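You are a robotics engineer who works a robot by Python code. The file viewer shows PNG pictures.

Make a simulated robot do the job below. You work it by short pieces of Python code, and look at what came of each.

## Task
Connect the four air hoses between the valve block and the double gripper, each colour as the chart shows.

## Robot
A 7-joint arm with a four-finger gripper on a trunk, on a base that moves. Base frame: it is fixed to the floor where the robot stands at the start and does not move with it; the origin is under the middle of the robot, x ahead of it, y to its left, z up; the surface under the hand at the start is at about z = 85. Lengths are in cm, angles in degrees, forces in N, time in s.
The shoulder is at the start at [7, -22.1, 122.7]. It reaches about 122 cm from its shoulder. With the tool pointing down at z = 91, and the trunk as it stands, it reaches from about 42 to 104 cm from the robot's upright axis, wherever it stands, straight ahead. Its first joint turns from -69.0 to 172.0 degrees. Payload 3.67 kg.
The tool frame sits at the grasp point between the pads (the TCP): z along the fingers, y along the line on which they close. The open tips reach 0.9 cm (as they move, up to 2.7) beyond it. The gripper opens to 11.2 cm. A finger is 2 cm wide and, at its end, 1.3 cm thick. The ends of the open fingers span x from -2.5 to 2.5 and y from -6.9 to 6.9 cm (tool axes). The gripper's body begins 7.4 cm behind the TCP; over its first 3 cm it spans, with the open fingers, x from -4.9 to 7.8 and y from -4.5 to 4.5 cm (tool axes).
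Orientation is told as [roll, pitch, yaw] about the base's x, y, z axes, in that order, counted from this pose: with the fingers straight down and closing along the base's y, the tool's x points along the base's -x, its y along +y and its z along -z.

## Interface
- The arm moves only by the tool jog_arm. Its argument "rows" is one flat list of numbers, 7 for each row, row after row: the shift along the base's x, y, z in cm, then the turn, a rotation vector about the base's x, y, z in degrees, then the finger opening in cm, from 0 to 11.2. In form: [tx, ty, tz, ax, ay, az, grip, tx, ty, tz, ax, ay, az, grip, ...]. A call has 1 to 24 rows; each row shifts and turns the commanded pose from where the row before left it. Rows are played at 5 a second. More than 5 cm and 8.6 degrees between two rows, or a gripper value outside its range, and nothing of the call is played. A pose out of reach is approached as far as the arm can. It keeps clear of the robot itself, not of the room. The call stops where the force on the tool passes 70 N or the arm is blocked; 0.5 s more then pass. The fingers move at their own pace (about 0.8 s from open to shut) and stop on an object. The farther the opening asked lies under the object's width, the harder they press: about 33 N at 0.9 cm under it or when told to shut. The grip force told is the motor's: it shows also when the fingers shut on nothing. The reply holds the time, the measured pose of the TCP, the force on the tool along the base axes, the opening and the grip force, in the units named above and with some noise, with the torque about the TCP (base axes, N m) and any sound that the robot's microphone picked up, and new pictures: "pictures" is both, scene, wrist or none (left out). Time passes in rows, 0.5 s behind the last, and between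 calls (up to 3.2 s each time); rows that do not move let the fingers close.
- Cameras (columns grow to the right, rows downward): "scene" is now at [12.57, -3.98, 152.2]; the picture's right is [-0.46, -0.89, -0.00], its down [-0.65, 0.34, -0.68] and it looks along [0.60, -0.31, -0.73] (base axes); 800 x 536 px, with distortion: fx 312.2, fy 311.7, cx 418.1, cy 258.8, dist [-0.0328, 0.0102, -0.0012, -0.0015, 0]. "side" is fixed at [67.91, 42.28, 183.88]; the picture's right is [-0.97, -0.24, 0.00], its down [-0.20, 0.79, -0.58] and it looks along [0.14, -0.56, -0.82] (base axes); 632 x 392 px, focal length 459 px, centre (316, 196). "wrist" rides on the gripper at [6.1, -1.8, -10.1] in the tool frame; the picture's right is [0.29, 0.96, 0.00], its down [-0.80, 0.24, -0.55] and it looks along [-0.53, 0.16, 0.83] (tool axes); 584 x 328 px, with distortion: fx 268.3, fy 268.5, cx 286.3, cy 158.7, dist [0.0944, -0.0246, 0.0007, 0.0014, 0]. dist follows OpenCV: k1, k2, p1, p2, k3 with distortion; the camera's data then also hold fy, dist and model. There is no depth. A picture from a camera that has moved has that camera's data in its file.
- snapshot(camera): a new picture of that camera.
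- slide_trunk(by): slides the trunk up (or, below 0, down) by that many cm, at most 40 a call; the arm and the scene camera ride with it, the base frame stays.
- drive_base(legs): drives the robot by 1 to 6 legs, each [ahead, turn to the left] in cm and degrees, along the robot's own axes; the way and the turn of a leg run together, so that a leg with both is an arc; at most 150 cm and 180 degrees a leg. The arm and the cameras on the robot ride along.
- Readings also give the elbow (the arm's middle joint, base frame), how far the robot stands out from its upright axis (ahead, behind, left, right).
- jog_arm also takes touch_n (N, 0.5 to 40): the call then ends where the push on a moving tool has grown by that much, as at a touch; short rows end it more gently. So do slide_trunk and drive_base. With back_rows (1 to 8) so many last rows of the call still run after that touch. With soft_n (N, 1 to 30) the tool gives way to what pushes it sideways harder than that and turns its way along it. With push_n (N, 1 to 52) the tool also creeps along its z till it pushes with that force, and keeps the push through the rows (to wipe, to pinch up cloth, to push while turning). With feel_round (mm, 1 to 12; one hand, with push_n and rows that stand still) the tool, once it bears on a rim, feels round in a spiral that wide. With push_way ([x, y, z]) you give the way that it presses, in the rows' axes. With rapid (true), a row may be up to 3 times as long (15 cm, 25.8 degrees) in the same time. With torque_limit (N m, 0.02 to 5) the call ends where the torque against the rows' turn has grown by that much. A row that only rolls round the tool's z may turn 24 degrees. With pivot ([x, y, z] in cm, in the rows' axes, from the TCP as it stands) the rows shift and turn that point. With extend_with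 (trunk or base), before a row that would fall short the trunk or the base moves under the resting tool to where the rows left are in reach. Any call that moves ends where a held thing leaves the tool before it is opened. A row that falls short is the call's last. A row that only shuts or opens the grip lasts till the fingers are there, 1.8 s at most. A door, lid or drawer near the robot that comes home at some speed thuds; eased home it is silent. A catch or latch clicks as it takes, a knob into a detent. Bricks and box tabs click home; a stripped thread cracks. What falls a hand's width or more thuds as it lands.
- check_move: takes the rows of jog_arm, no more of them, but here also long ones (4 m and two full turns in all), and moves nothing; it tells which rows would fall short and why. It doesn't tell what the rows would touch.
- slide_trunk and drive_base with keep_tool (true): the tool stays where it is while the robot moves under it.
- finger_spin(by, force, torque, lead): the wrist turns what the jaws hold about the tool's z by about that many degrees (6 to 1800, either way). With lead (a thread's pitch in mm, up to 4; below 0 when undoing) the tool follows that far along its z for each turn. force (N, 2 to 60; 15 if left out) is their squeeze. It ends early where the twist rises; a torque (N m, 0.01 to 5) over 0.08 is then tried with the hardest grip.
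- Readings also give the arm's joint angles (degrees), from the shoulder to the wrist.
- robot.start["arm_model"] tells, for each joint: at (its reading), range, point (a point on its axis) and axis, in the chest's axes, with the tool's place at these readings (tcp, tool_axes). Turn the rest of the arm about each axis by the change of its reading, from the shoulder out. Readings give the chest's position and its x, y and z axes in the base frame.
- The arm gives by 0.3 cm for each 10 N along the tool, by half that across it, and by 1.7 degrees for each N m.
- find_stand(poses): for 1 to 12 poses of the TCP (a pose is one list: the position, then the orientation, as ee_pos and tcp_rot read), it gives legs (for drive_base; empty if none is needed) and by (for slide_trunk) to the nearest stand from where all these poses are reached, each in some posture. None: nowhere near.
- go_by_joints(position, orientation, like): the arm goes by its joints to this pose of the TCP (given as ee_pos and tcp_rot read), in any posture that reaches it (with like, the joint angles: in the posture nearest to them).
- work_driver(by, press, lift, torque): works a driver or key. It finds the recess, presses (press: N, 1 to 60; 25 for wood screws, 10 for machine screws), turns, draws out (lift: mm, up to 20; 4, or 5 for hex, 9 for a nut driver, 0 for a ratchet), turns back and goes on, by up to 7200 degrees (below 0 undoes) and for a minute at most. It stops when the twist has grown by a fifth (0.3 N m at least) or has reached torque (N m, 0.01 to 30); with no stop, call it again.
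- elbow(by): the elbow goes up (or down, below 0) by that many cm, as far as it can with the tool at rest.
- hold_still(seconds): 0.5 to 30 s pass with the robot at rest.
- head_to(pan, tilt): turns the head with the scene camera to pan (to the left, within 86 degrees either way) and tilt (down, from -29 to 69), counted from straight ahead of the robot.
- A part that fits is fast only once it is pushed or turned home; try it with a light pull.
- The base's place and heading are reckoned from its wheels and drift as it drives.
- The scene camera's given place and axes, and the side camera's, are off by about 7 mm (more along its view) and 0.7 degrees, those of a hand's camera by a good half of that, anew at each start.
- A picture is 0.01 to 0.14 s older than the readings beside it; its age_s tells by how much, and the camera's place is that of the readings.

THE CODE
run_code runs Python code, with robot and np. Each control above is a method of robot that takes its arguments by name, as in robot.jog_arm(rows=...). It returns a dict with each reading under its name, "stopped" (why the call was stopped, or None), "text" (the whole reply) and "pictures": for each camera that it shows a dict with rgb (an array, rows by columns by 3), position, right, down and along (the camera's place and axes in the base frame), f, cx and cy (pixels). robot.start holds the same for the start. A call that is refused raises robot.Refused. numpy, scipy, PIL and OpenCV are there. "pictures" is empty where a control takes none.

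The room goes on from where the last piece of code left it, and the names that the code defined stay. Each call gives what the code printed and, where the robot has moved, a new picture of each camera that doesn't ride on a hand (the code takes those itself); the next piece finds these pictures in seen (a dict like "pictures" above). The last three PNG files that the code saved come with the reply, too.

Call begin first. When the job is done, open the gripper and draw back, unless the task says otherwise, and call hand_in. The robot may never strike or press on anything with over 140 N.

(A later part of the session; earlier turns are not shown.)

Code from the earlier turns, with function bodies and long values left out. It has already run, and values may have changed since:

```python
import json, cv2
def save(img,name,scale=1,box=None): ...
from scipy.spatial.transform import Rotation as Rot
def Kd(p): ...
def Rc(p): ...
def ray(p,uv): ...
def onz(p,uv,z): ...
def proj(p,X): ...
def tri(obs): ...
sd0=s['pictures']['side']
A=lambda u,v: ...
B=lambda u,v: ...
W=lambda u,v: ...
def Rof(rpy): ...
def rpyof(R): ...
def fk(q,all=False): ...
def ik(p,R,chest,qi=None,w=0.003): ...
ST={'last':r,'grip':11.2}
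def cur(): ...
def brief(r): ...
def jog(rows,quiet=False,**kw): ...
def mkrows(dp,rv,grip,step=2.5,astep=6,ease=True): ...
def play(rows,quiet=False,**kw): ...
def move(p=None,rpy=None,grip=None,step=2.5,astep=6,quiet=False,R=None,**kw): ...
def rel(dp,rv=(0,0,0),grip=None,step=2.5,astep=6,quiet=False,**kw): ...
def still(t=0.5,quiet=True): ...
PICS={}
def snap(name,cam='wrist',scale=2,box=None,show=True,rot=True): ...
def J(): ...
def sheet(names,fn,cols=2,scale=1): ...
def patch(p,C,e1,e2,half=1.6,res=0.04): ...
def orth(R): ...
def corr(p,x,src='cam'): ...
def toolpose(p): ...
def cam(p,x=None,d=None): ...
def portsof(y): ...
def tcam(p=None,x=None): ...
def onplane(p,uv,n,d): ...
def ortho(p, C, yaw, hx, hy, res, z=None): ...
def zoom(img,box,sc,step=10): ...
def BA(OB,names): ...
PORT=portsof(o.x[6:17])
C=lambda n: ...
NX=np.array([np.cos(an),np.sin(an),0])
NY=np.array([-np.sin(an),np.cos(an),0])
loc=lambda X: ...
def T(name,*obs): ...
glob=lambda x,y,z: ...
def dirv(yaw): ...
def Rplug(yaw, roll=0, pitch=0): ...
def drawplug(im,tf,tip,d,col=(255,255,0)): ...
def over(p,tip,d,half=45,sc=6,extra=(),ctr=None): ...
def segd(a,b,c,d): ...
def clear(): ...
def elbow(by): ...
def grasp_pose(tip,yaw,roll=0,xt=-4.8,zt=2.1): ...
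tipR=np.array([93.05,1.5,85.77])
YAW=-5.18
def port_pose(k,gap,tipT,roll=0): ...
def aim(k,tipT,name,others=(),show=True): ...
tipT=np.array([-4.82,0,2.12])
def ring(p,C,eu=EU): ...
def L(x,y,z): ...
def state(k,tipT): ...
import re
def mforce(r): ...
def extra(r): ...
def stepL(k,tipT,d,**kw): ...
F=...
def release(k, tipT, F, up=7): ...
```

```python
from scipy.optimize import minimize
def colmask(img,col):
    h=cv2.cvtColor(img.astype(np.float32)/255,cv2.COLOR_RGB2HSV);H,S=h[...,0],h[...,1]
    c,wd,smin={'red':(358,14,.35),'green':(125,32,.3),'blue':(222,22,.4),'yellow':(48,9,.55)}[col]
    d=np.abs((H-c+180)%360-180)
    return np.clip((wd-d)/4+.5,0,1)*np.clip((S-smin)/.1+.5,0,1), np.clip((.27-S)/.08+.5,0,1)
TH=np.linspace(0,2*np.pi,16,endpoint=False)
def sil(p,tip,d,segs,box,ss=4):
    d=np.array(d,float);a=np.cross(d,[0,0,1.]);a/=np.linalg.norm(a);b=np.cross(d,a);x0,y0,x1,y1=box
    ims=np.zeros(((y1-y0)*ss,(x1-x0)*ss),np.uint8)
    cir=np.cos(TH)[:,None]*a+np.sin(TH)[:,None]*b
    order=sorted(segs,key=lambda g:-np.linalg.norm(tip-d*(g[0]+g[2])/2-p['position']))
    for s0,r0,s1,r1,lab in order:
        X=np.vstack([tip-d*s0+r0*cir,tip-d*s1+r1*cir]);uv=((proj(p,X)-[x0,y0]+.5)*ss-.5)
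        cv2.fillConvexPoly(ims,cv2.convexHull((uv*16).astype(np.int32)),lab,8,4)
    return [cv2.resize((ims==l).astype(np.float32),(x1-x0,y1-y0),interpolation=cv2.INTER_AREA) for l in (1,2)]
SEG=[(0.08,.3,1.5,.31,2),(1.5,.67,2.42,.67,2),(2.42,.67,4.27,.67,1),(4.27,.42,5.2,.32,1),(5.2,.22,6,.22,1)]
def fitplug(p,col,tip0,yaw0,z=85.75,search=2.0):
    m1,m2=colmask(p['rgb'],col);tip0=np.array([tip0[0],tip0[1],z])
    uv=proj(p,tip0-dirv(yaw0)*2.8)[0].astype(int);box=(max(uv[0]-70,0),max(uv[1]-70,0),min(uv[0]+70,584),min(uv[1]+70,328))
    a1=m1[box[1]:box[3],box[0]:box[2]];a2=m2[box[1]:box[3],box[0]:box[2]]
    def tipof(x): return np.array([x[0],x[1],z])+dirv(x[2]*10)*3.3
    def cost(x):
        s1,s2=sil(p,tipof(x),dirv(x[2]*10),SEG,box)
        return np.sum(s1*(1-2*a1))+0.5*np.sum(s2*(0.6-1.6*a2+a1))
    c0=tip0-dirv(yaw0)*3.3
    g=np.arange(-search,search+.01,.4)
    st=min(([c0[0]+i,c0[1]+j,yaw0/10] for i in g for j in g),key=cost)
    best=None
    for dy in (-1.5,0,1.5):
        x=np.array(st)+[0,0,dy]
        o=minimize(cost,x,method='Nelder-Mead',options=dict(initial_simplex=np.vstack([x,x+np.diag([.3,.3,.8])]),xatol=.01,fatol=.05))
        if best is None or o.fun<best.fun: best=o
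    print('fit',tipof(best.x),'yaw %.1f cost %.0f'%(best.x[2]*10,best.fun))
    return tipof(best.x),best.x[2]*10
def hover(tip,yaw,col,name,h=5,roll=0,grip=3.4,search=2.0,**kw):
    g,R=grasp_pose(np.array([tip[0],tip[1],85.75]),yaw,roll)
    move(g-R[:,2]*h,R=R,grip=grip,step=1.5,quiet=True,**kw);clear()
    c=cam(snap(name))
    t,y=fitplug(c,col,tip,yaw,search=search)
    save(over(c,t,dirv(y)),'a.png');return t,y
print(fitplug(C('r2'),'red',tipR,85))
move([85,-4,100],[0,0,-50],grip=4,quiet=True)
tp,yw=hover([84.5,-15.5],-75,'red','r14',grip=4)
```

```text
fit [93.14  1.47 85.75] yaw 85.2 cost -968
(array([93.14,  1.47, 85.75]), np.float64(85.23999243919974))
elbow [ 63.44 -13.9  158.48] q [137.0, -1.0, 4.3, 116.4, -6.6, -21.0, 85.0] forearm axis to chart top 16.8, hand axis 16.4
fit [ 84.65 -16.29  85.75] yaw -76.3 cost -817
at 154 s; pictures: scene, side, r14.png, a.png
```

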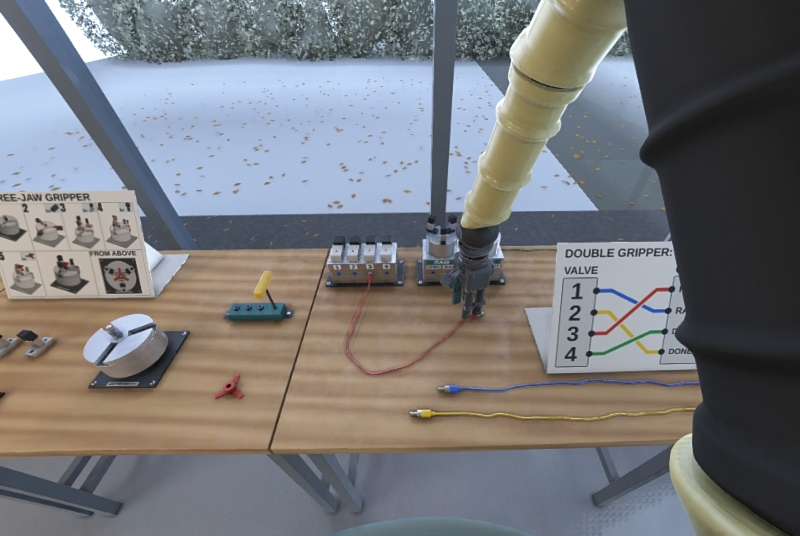

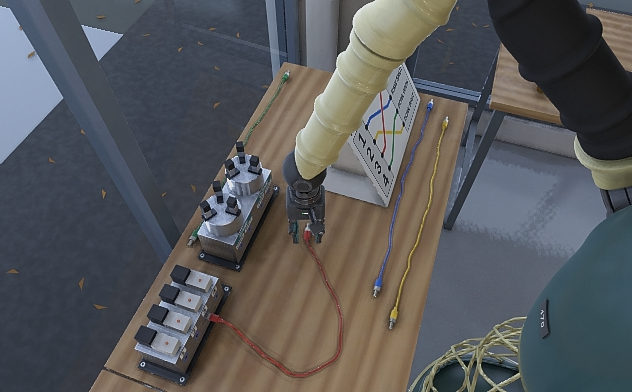

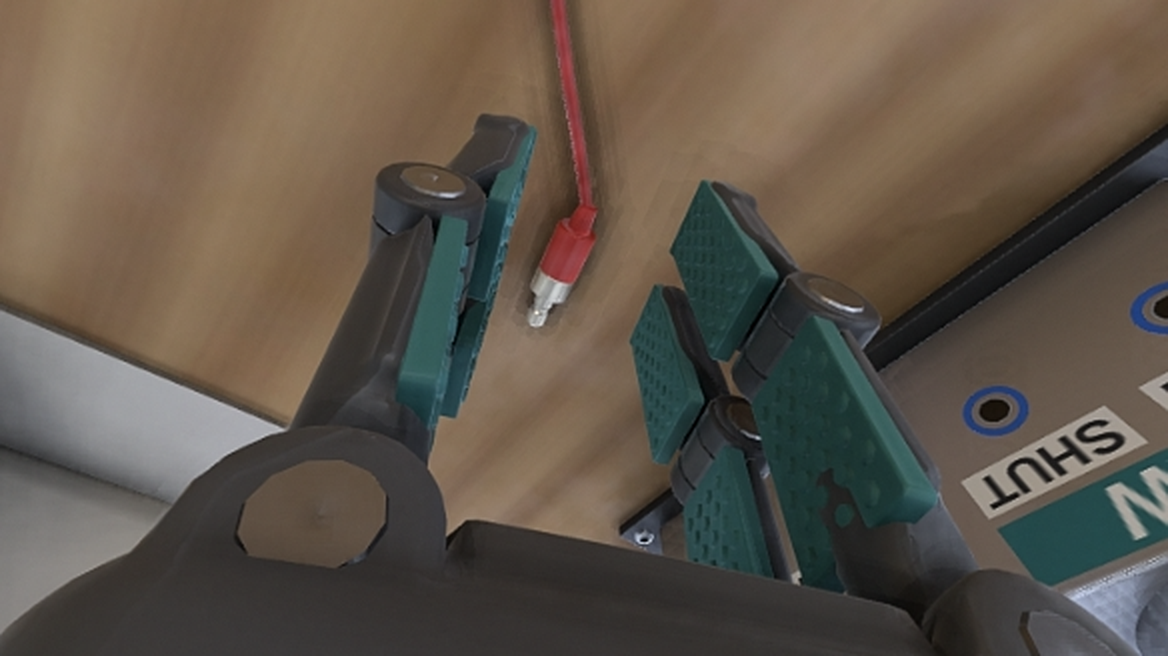

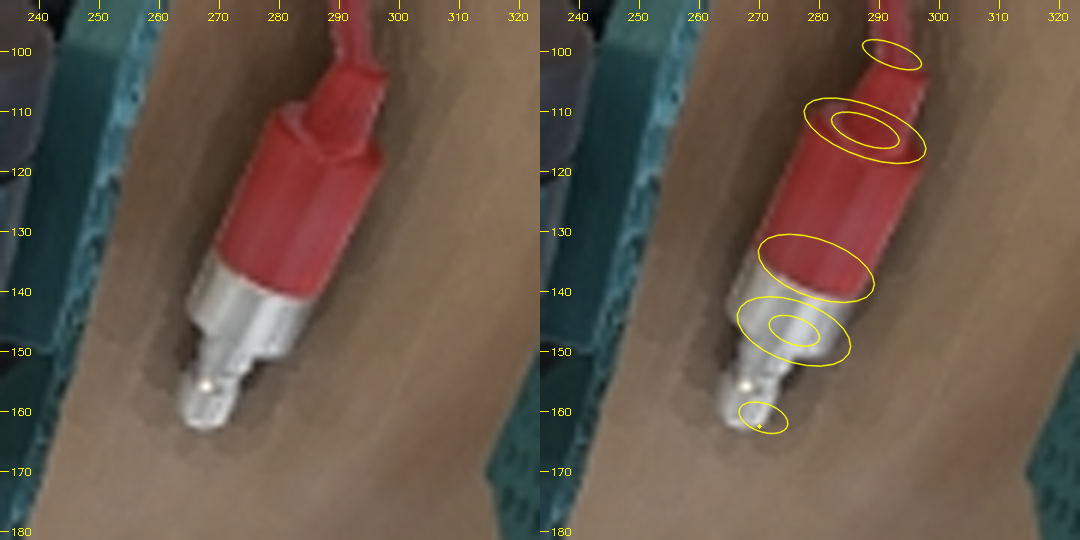

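```python
SEG=SEG[:4]
tp,yw=fitplug(C('r14'),'red',tp,yw,search=.4)
a=over(C('r14'),tp,dirv(yw))
def grab(tp,yw,name,roll=0,xt=-4.8,op=2.9):
    g,R=grasp_pose(tp,yw,roll,xt=xt,zt=2.15)
    move(g-R[:,2]*2.0,R=R,step=1.0,grip=op,quiet=True);still(0.5)
    r=move(g,R=R,step=0.25,touch_n=4)
    jog([0,0,0,0,0,0,1.8],quiet=True)
    jog([0,0,0,0,0,0,0.3],quiet=True); r=jog([[0,0,0,0,0,0,0.3]]*3)
    p=snap(name,show=False);t,R=toolpose(p)
    est=R.T@(tp-t);print('tip in tool by table fit',est)
    return p,est
p,est=grab(tp,yw,'r15',xt=-4.9)
rel([0,0,3],step=0.6,quiet=True)
p2=snap('r16',show=False)
tipT=np.array([est[0],0,est[2]])
save(np.vstack([a,over(tcam(p),tipT,[-1,0,0]),over(tcam(p2),tipT,[-1,0,0])]),'a.png')
```

```text
fit [ 84.37 -16.35  85.75] yaw -81.2 cost -842
t 158.5 pos [83.69, -11.42, 88.06] rot [-0.1, -0.1, -81.3] F [-0.7, -1.2, -0.1] T [0.02, 0.04, 0.02] w 2.87 gf 0.0 stop stopped in row 8: the force on the tool changed by as much as was asked; the commanded pose now lies on the row's line, as far along as the tool got
   >> joints allow a turn about the tool's z of: [110.0, -320.0]
   >> stopped in row 8: the force on the tool changed by as much as was asked; the commanded pose now lies on the row's line, as far along as the tool got
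t 160.7 pos [83.66, -11.38, 88.02] rot [-0.1, 0.0, -81.3] F [-0.4, 0.3, 0.6] T [0.02, 0.0, -0.03] w 1.4 gf 29.6 stop None
   >> mean force: [-0.17, 0.09, 0.17]
   >> joints allow a turn about the tool's z of: [110.0, -320.0]
tip in tool by table fit [-4.95 -0.03  2.32]
at 163 s; pictures: scene, side, a.png
```

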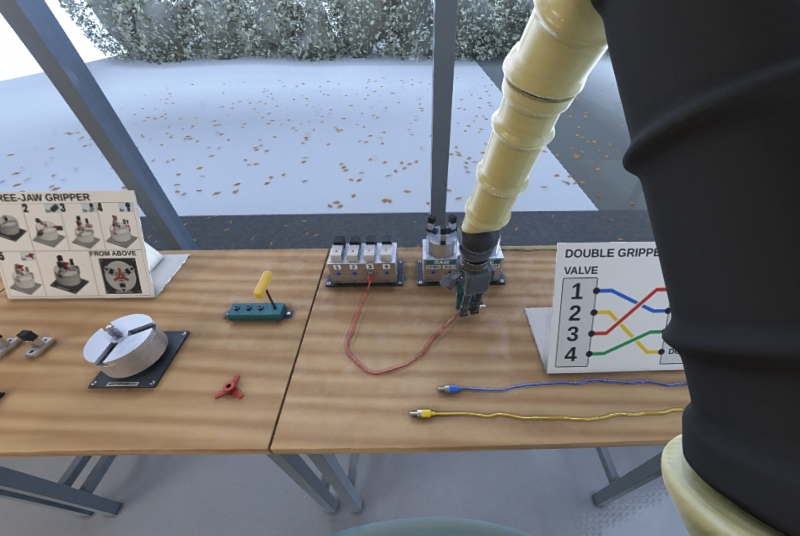

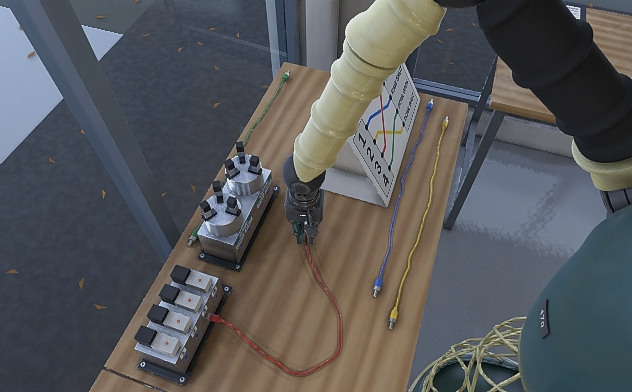

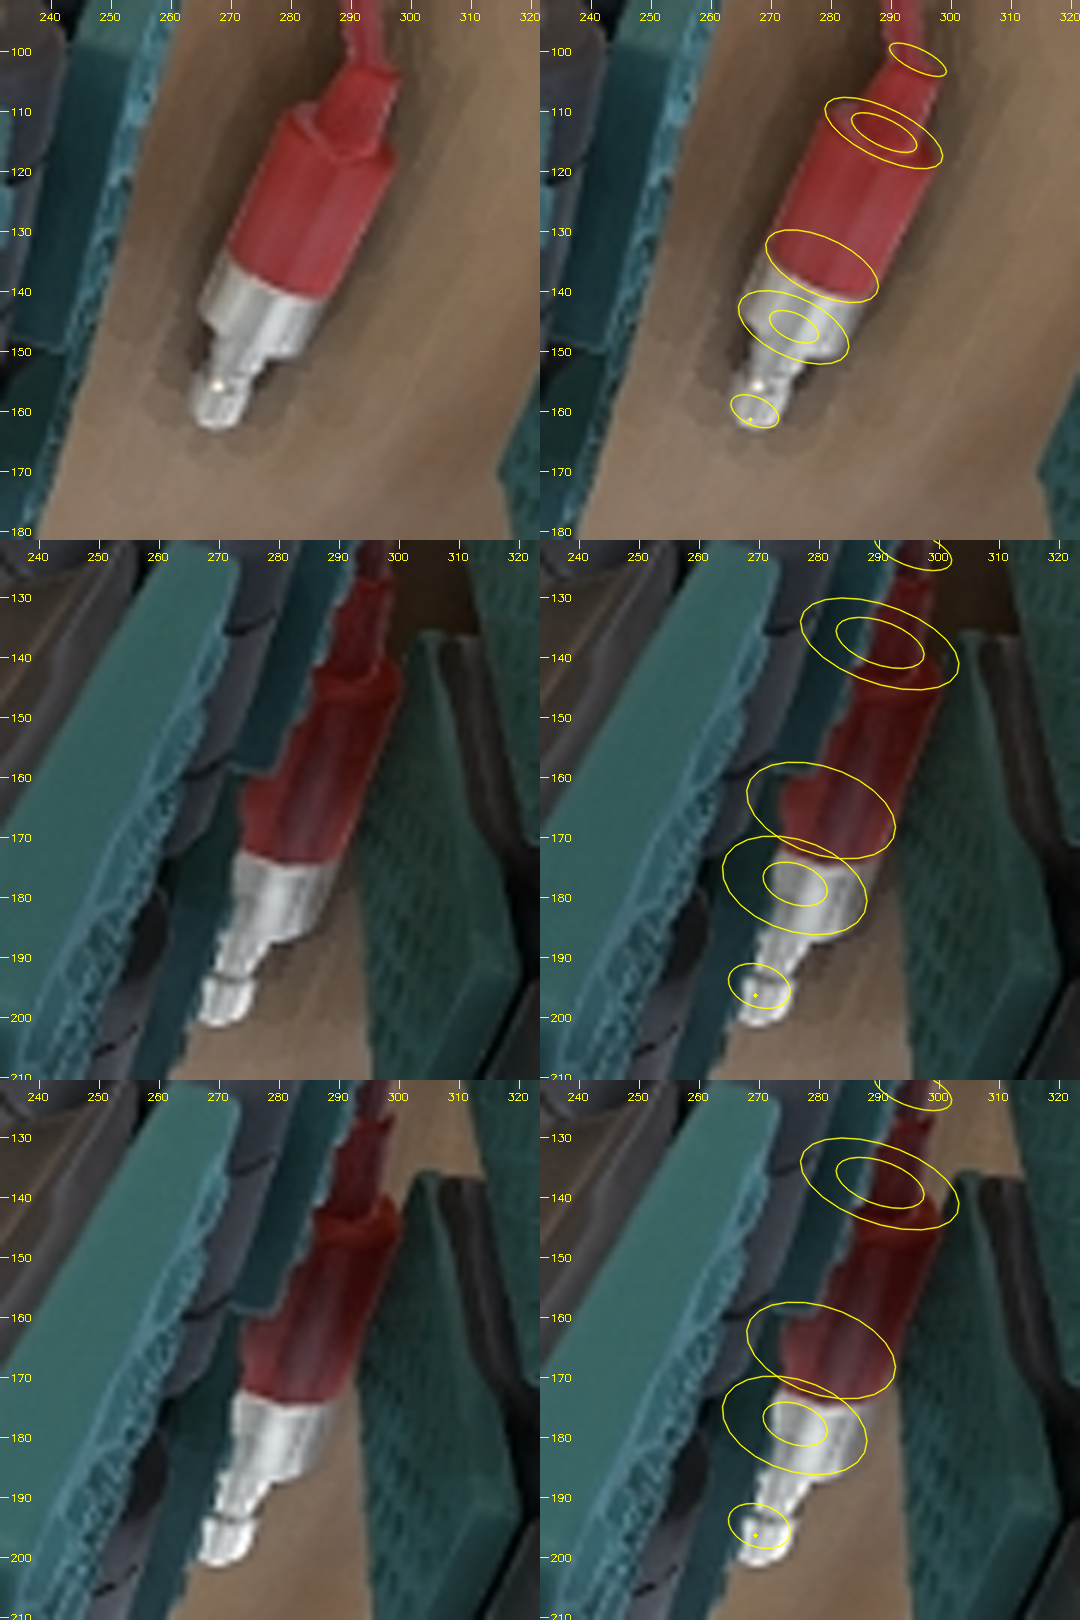

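```python
tipT=np.array([-5.03,0,2.22])
def approach(k,tipT,roll,name):
    g,R=port_pose(k,4,tipT,roll);move(g+[0,0,1],R=R,step=1.0,astep=4,quiet=True);still(.5)
    g,R=port_pose(k,1.3,tipT,roll);r=move(g,R=R,step=0.4,touch_n=4,quiet=True);clear()
    return correct(k,tipT,name,roll)
def correct(k,tipT,name,roll,show=True):
    c,tipW,out=aim(k,tipT,name,show=show)
    X,q=out[k];e=loc(tipW)-loc(X);dR=Rot.from_matrix(Rplug(YAW,roll)@c['R'].T).as_rotvec(degrees=True)
    print('tip - seen ring',e,'q %.2f'%q,'rot err',dR)
    return e,dR,q
rel([0,0,2],step=1,quiet=True)
e,dR,q=approach('RO',tipT,-12,'r17')
save(PICS['r17']['rgb'],'a.png',2)
```

```text
elbow [ 67.36  -9.87 153.07] q [129.8, -4.8, 13.8, 101.4, -32.2, -37.1, 45.3] forearm axis to chart top 28.3, hand axis 29.1
RO ring shift [-0.03 -0.05] r 0.17 q 0.89
tip - port (loc) [-1.38 -0.05 -0.09] rpy [-11.77   0.36  -5.22]
tip - seen ring [-1.38 -0.08 -0.14] q 0.89 rot err [-0.26 -0.34  0.04]
at 172 s; pictures: scene, side, r17.png, a.png
```

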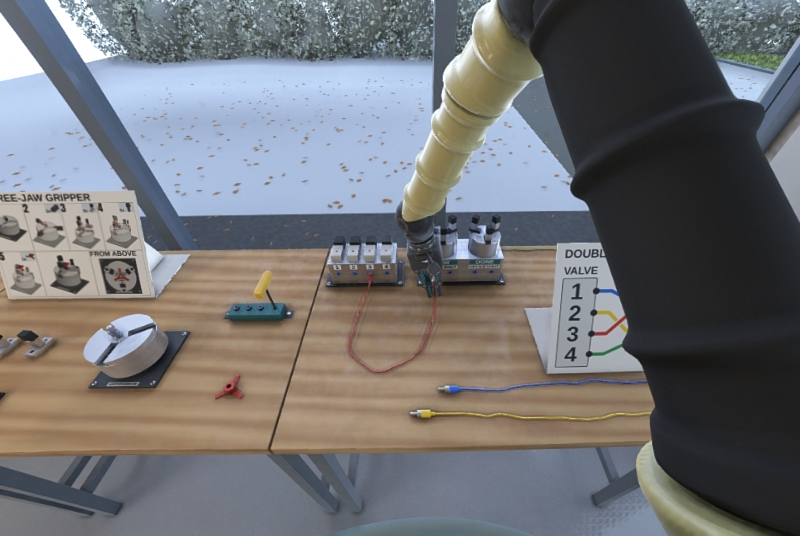

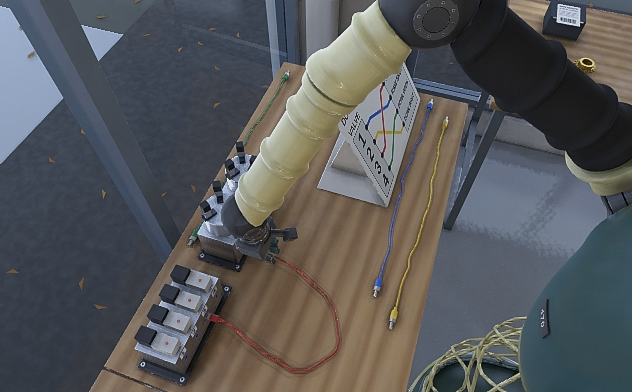

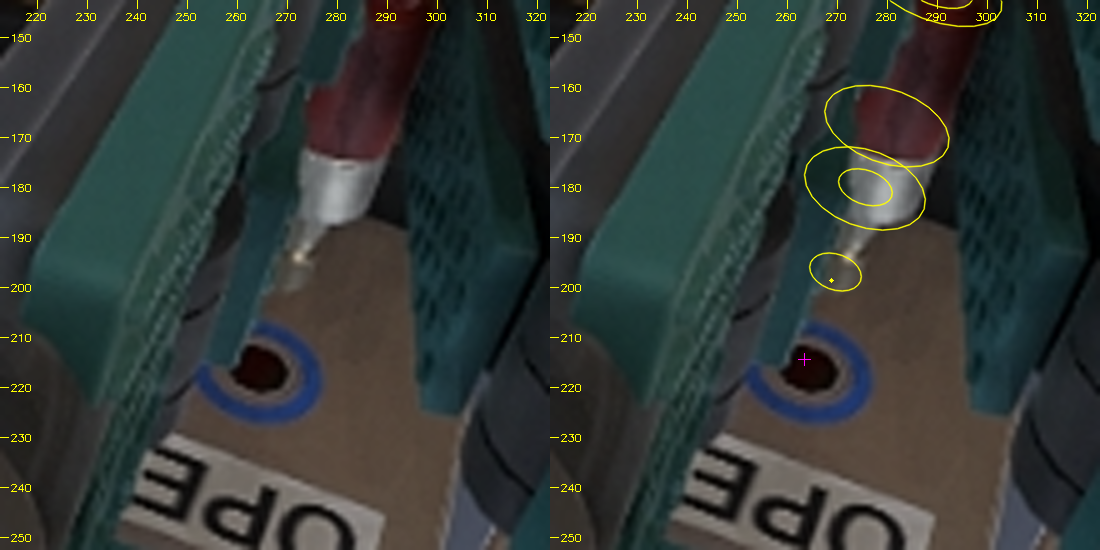

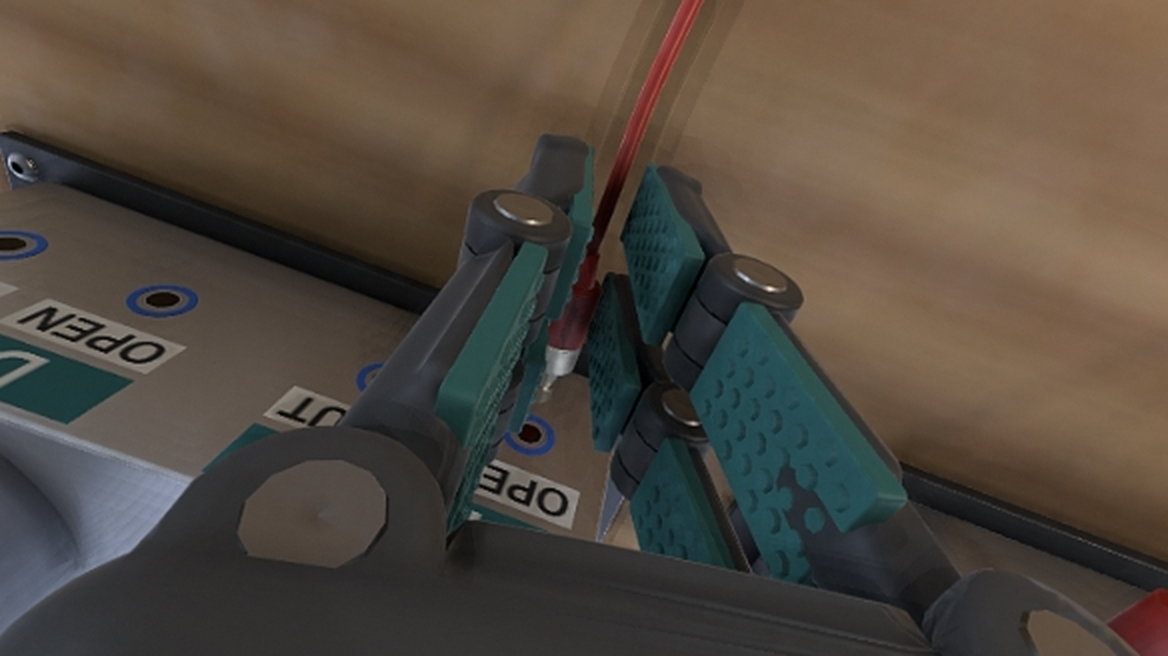

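```python
def enter(k,tipT,roll,e,dR,name):
    rel(L(-0.8-e[0],-e[1],-e[2]),rv=dR*0.7,step=0.3,quiet=True)
    e,dR,q=correct(k,tipT,name+'a',roll,show=False)
    if q<0.7 or np.hypot(e[1],e[2])>0.3: print('doubt');return None
    rel(L(0.2,-e[1]*.8,-e[2]*.8),quiet=True)
    r=rel(L(2.0,0,0),step=0.1,touch_n=5,quiet=True)
    state(k,tipT)
    return aim(k,tipT,name)
o=enter('RO',tipT,-12,e,dR,'r18')
```

```text
RO ring shift [-0.02 -0.05] r 0.16 q 0.86
tip - port (loc) [-0.76 -0.01  0.1 ] rpy [-12.29  -0.14  -5.31]
tip - seen ring [-0.76 -0.03  0.05] q 0.86 rot err [0.3  0.11 0.13]
t 176.4 pos [92.76, -3.48, 91.76] rot [-12.2, 0.4, -5.1] F [-0.1, 0.6, -2.2] T [0.05, 0.11, 0.03] w 1.4 gf 29.3 stop stopped in row 11: the force on the tool changed by as much as was asked; the commanded pose now lies on the row's line, as far along as the tool got
   >> joints allow a turn about the tool's z of: [80.0, -240.0]
   >> stopped in row 11: the force on the tool changed by as much as was asked; the commanded pose now lies on the row's line, as far along as the tool got
   depth/lat/z [0.27 0.09 0.02] ['mean force: [1.38, 0.72, -2.47]'] T [0.06, 0.08, 0.09] w 1.4 rot [-12.1, 0.1, -5.0]
RO ring shift [-0.08  0.15] r 0.16 q 0.75
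tip - port (loc) [0.08 0.08 0.04] rpy [-12.13   0.1   -4.99]
at 177 s; pictures: scene, side, r18.png
```

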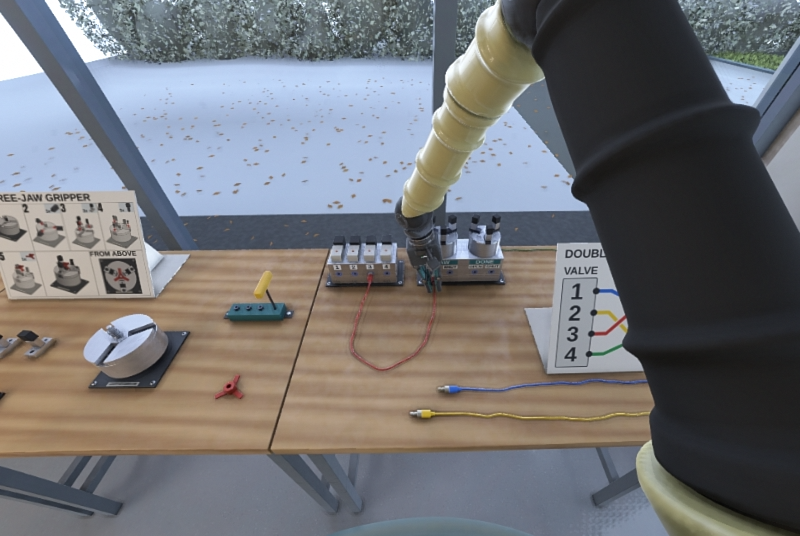

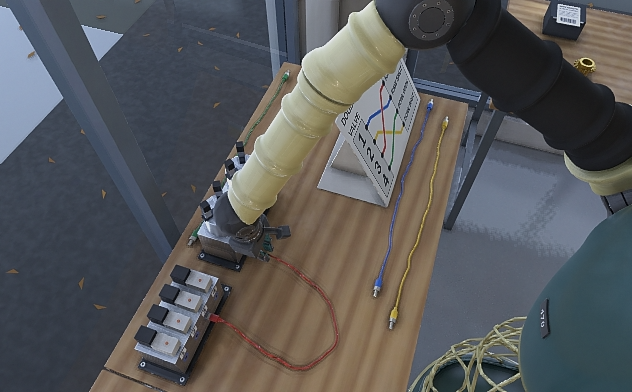

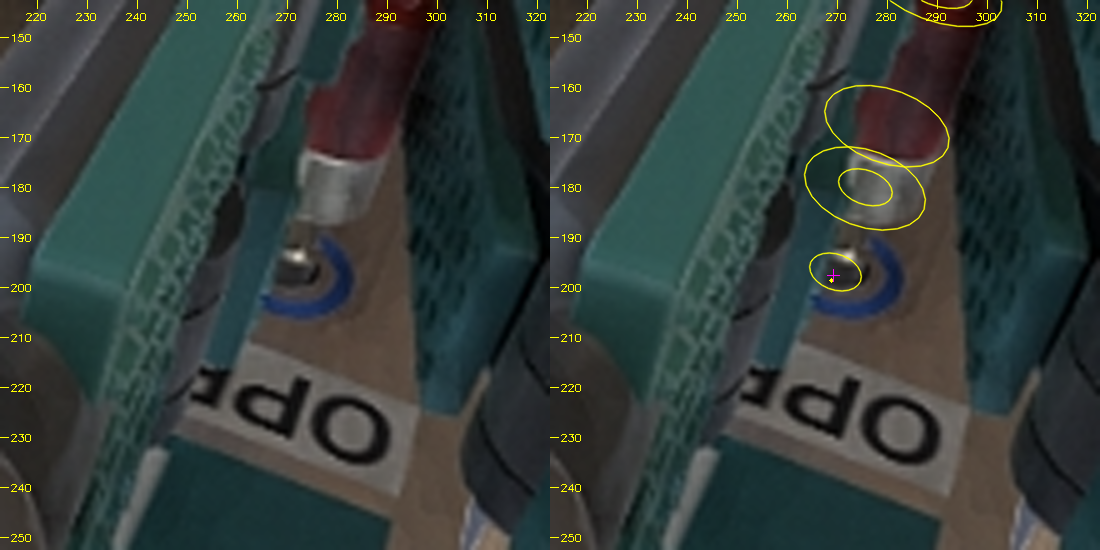

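```python
def push(k,tipT,n=18,fmax=24):
    e,F,r=stepL(k,tipT,(0,0,0));snapped=False
    for i in range(n):
        dy=np.clip(F[1]/60,-.06,.06);dz=np.clip((F[2]+0.12*min(F[0],0))/45,-.07,.07)
        e,F,r=stepL(k,tipT,(0.15,dy,dz))
        if any('snap' in x or 'click' in x for x in extra(r)): snapped=True
        if r['stopped'] or np.linalg.norm(F)>fmax or (snapped and F[0]<-16): break
        if e[0]<0.45 and F[0]<-9: print('blocked at mouth');break
    print('snapped',snapped);return snapped,F
def pull(k,tipT,F):
    e,F,r=stepL(k,tipT,((F[0]+1)/24,0,0))
    for i in range(4):
        e,F,r=stepL(k,tipT,(-0.17,0,0))
        if F[0]>5: break
    return F
ok,F=push('RO',tipT)
if ok: F=pull('RO',tipT,F)
c,tipW,out=aim('RO',tipT,'r19')
```

```text
tip [0.12 0.09 0.06] F [-1.1   0.64 -1.57] T [0.05, 0.06, 0.03] rot [-12.1, 0.1, -5.0] w 1.4 []
tip [ 0.34  0.07 -0.02] F [-3.21  1.59 -2.97] T [0.08, 0.14, 0.05] rot [-12.1, 0.3, -5.0] w 1.4 []
tip [0.45 0.02 0.06] F [-2.67  0.79 -0.82] T [0.08, 0.16, 0.04] rot [-12.1, 0.0, -5.0] w 1.4 []
tip [0.55 0.17 0.04] F [-4.98  1.09 -0.17] T [0.03, 0.09, 0.06] rot [-12.1, 0.0, -5.0] w 1.4 []
tip [0.59 0.17 0.03] F [-5.83  0.81  0.18] T [0.02, 0.12, 0.01] rot [-12.2, 0.1, -5.0] w 1.4 []
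tip [ 0.73  0.14 -0.06] F [-3.69  0.98 -0.61] T [0.02, 0.07, 0.03] rot [-12.1, 0.0, -5.0] w 1.4 []
tip [ 0.77  0.06 -0.01] F [-5.81  1.21 -0.26] T [0.06, 0.17, 0.04] rot [-12.2, 0.1, -5.0] w 1.4 []
tip [0.9  0.12 0.02] F [-8.51 -0.73 -0.07] T [0.01, 0.16, -0.06] rot [-12.3, 0.3, -5.3] w 1.4 []
tip [ 1.17  0.04 -0.06] F [-12.37  -1.68   2.31] T [-0.04, 0.18, -0.15] rot [-12.3, 0.3, -5.4] w 1.4 []
tip [ 1.14  0.01 -0.16] F [-14.73  -1.82   0.6 ] T [-0.03, 0.32, -0.16] rot [-12.3, 0.5, -5.3] w 1.4 []
tip [1.3  0.08 0.04] F [-12.03   0.25   1.95] T [0.02, 0.16, -0.01] rot [-12.2, 0.3, -5.2] w 1.4 ['heard: snap']
tip [1.44 0.15 0.02] F [-11.75  -1.57   2.23] T [-0.05, 0.19, -0.11] rot [-12.2, 0.3, -5.2] w 1.4 []
tip [ 1.44  0.04 -0.04] F [-15.54   0.01   3.16] T [0.03, 0.24, -0.08] rot [-12.3, 0.5, -5.2] w 1.4 []
tip [ 1.45  0.04 -0.03] F [-18.79   1.1    3.88] T [0.03, 0.29, -0.05] rot [-12.2, 0.5, -5.2] w 1.4 []
snapped True
tip [ 1.43  0.04 -0.03] F [-0.04 -0.13  1.13] T [0.0, -0.03, 0.01] rot [-12.2, -0.1, -5.1] w 1.4 []
tip [1.52 0.06 0.05] F [ 7.2  -0.09 -0.22] T [-0.01, -0.16, 0.02] rot [-12.0, -0.4, -5.0] w 1.4 []
RO ring shift [ 0.01 -0.12] r -0.14 q 0.31
tip - port (loc) [1.51 0.01 0.06] rpy [-12.05  -0.42  -4.98]
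at 192 s; pictures: scene, side, r19.png
```

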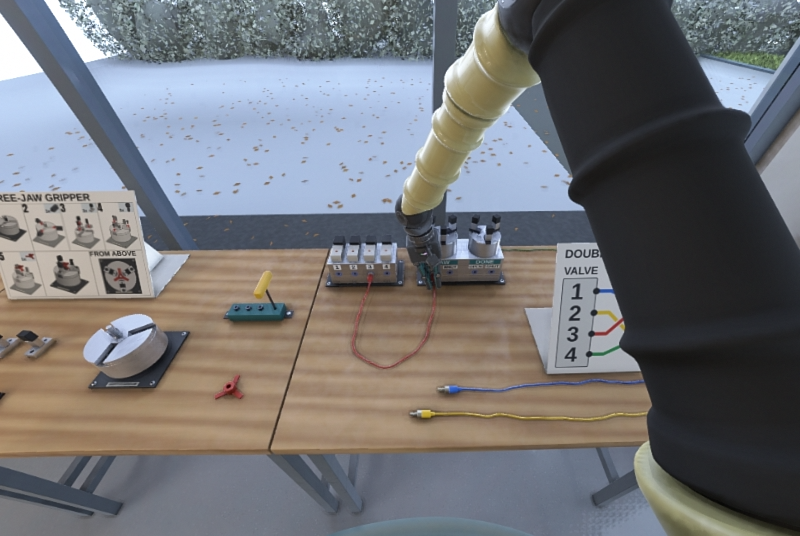

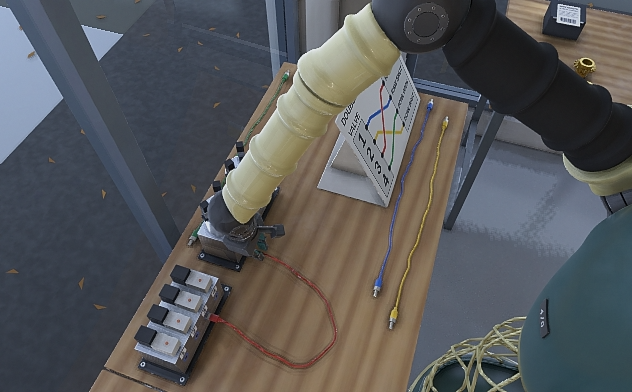

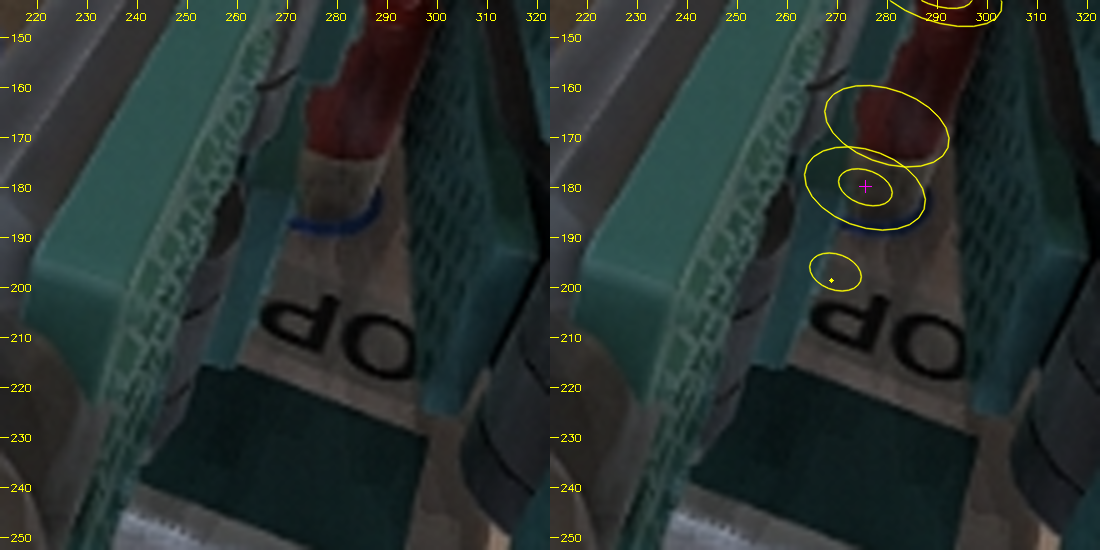

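```python
release('RO',tipT,F)
move([86,0,112],[0,0,-5],quiet=True)
def vline(p,uv):
    o,v=ray(p,uv);return o[:2],v[:2]/np.linalg.norm(v[:2])
def x2(ls):
    A_=np.zeros((2,2));b=np.zeros(2)
    for o,v in ls: M=np.eye(2)-np.outer(v,v);A_+=M;b+=M@o
    X=np.linalg.solve(A_,b);return X,loc(np.r_[X,0])
sc=PICS['r6']
print('left edge',x2([vline(sc,(433,150)),vline(C('t3'),W(800,355)),vline(sd0,(128,186))]))
print('right/front',x2([vline(sc,(450,150)),vline(C('t1'),W(548,450)),vline(C('t2'),W(675,1050-656))]))
print('front-left',x2([vline(sc,(433,150)),vline(C('t1'),W(608,450)),vline(C('t2'),W(735,1050-656))]))
save(zoom(sd0['rgb'],(0,0,320,300),3,20),'a.png')
```

```text
tip [1.53 0.06 0.04] F [-11.22   0.79   3.97] T [0.01, 0.04, -0.05] rot [-12.2, 0.2, -5.2] w 1.4 []
tip [1.52 0.06 0.06] F [-1.47 -0.3   2.85] T [0.03, -0.02, 0.0] rot [-12.2, -0.2, -5.1] w 1.4 []
t 198.1 pos [91.74, -1.94, 98.44] rot [-12.2, -0.2, -5.1] F [-0.8, 0.3, 0.6] T [0.02, 0.0, 0.0] w 2.65 gf 0.1 stop None
   >> joints allow a turn about the tool's z of: [60.0, -240.0]
left edge (array([124.7 ,  -6.59]), array([27.35, -6.26,  0.  ]))
right/front (array([120.88, -11.57]), array([ 23.99, -11.56,   0.  ]))
front-left (array([119.87,  -6.53]), array([22.53, -6.64,  0.  ]))
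at 200 s; pictures: scene, side, a.png
```

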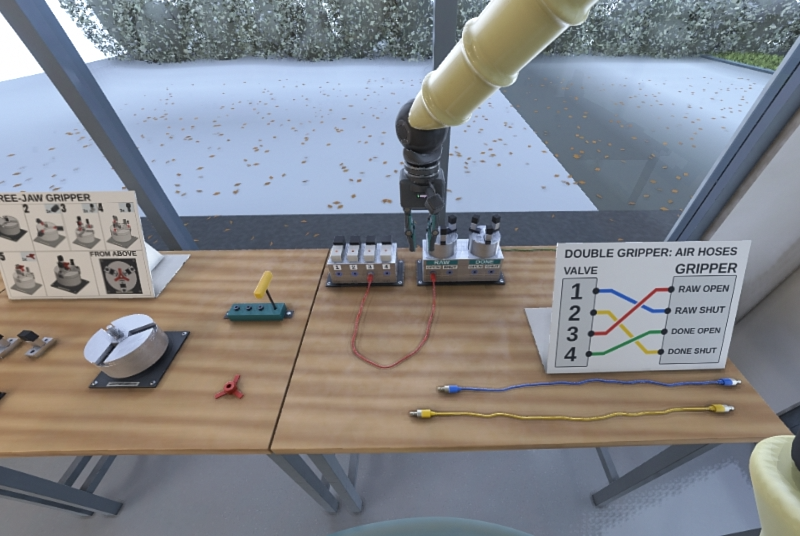

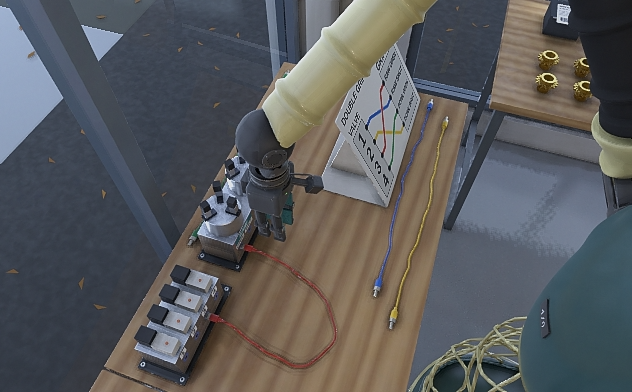

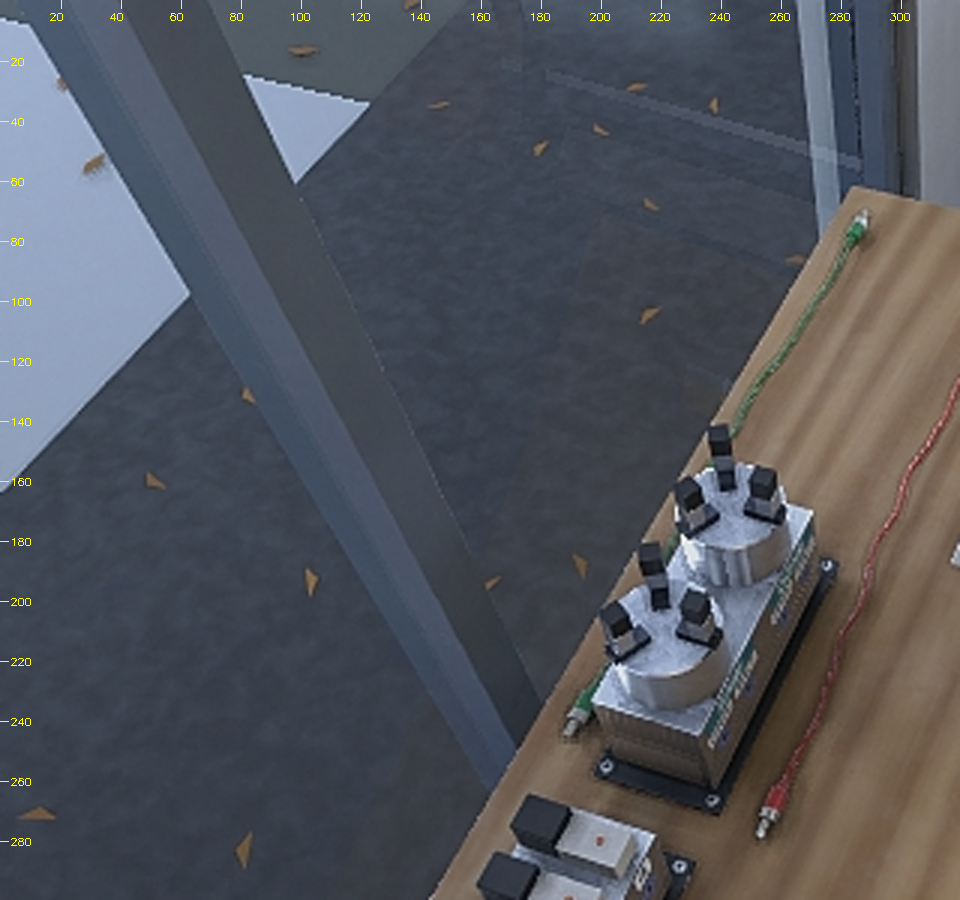

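```python
tG=np.array([111.1,-3.5,85.75])
move([96,-6,114],[3,0,85],grip=2.6,quiet=True);clear()
g,R=grasp_pose(tG,85,4);print(g,loc(g))
move(g+[0.8,0,22],R=R,step=1.5,touch_n=6);clear()
c=cam(snap('g1'))
print(loc(cur()[0]))
```

```text
elbow [ 62.39 -34.6  153.39] q [132.5, 24.8, 41.2, 93.7, -47.9, -68.2, -42.6] forearm axis to chart top 32.7, hand axis 25.9
[110.83  -8.29  87.84] [13.68 -9.21 87.84]
t 210.4 pos [111.46, -8.6, 109.77] rot [4.3, -0.1, 84.8] F [0.3, 0.3, 0.8] T [0.04, 0.0, 0.0] w 2.54 gf 0.0 stop None
   >> joints allow a turn about the tool's z of: [270.0, -120.0]
elbow [ 71.09 -28.09 144.26] q [117.9, 17.2, 42.3, 63.9, -44.5, -75.7, -57.7] forearm axis to chart top 29.4, hand axis 35.7
[ 14.35  -9.46 109.77]
at 211 s; pictures: scene, side, g1.png
```

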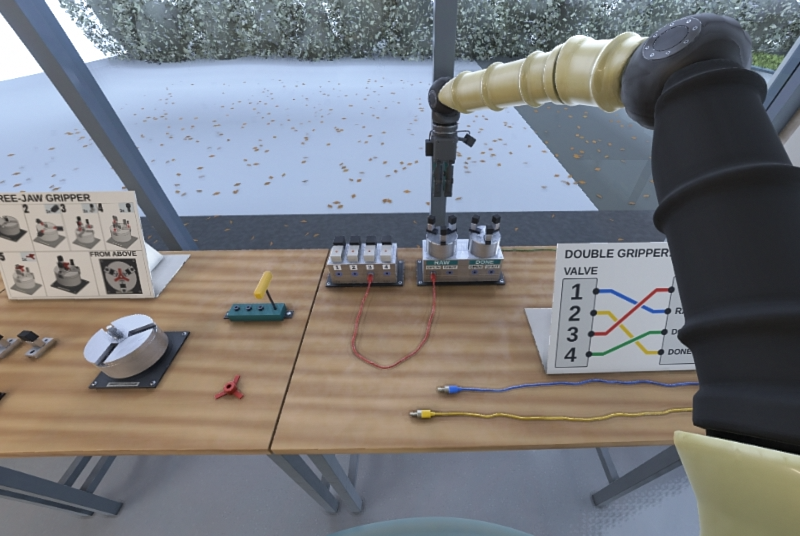

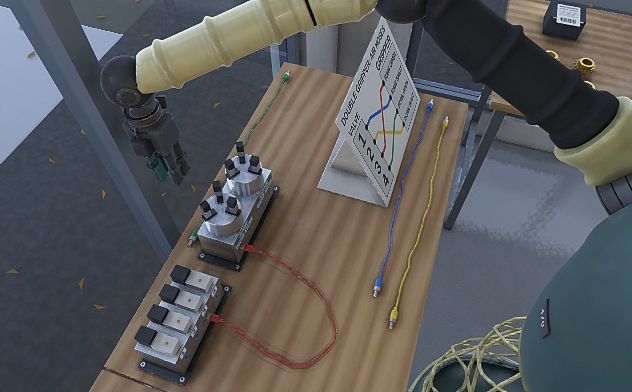

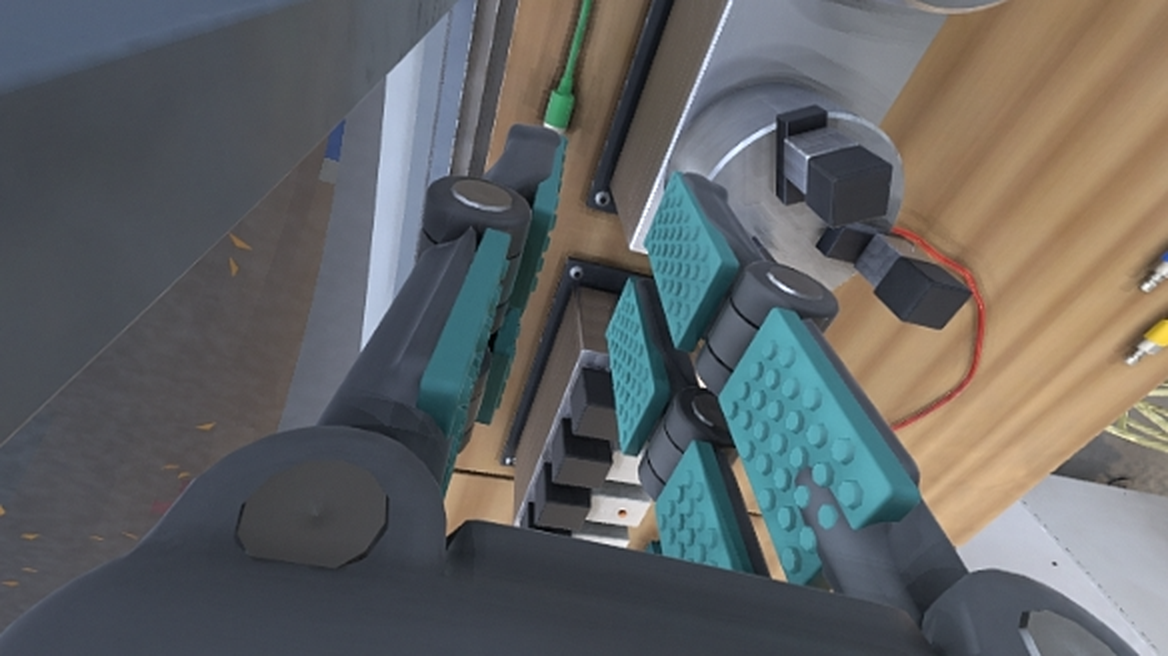

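```python
print('post front-left',x2([vline(C('g1'),W(200,260)),vline(C('t1'),W(608,450)),vline(C('t2'),W(735,1050-656))]))
tp,yw=hover(tG,85,'green','g2',roll=4,grip=2.7,search=1.2,touch_n=5)
brief(ST['last'])
```

```text
post front-left (array([120.18,  -6.94]), array([22.87, -7.02,  0.  ]))
elbow [ 73.95 -27.44 135.64] q [107.9, 16.3, 40.5, 64.2, -47.9, -65.2, -56.9] forearm axis to chart top 19.3, hand axis 37.0
fit [111.17  -3.33  85.75] yaw 85.2 cost -803
t 218.7 pos [111.62, -8.08, 93.03] rot [4.3, -0.3, 85.4] F [-0.5, 0.2, -1.0] T [0.01, 0.0, 0.0] w 2.69 gf 0.2 stop None
   >> mean force: [0.2, -0.08, 0.01]
at 219 s; pictures: scene, side, g2.png, a.png
```

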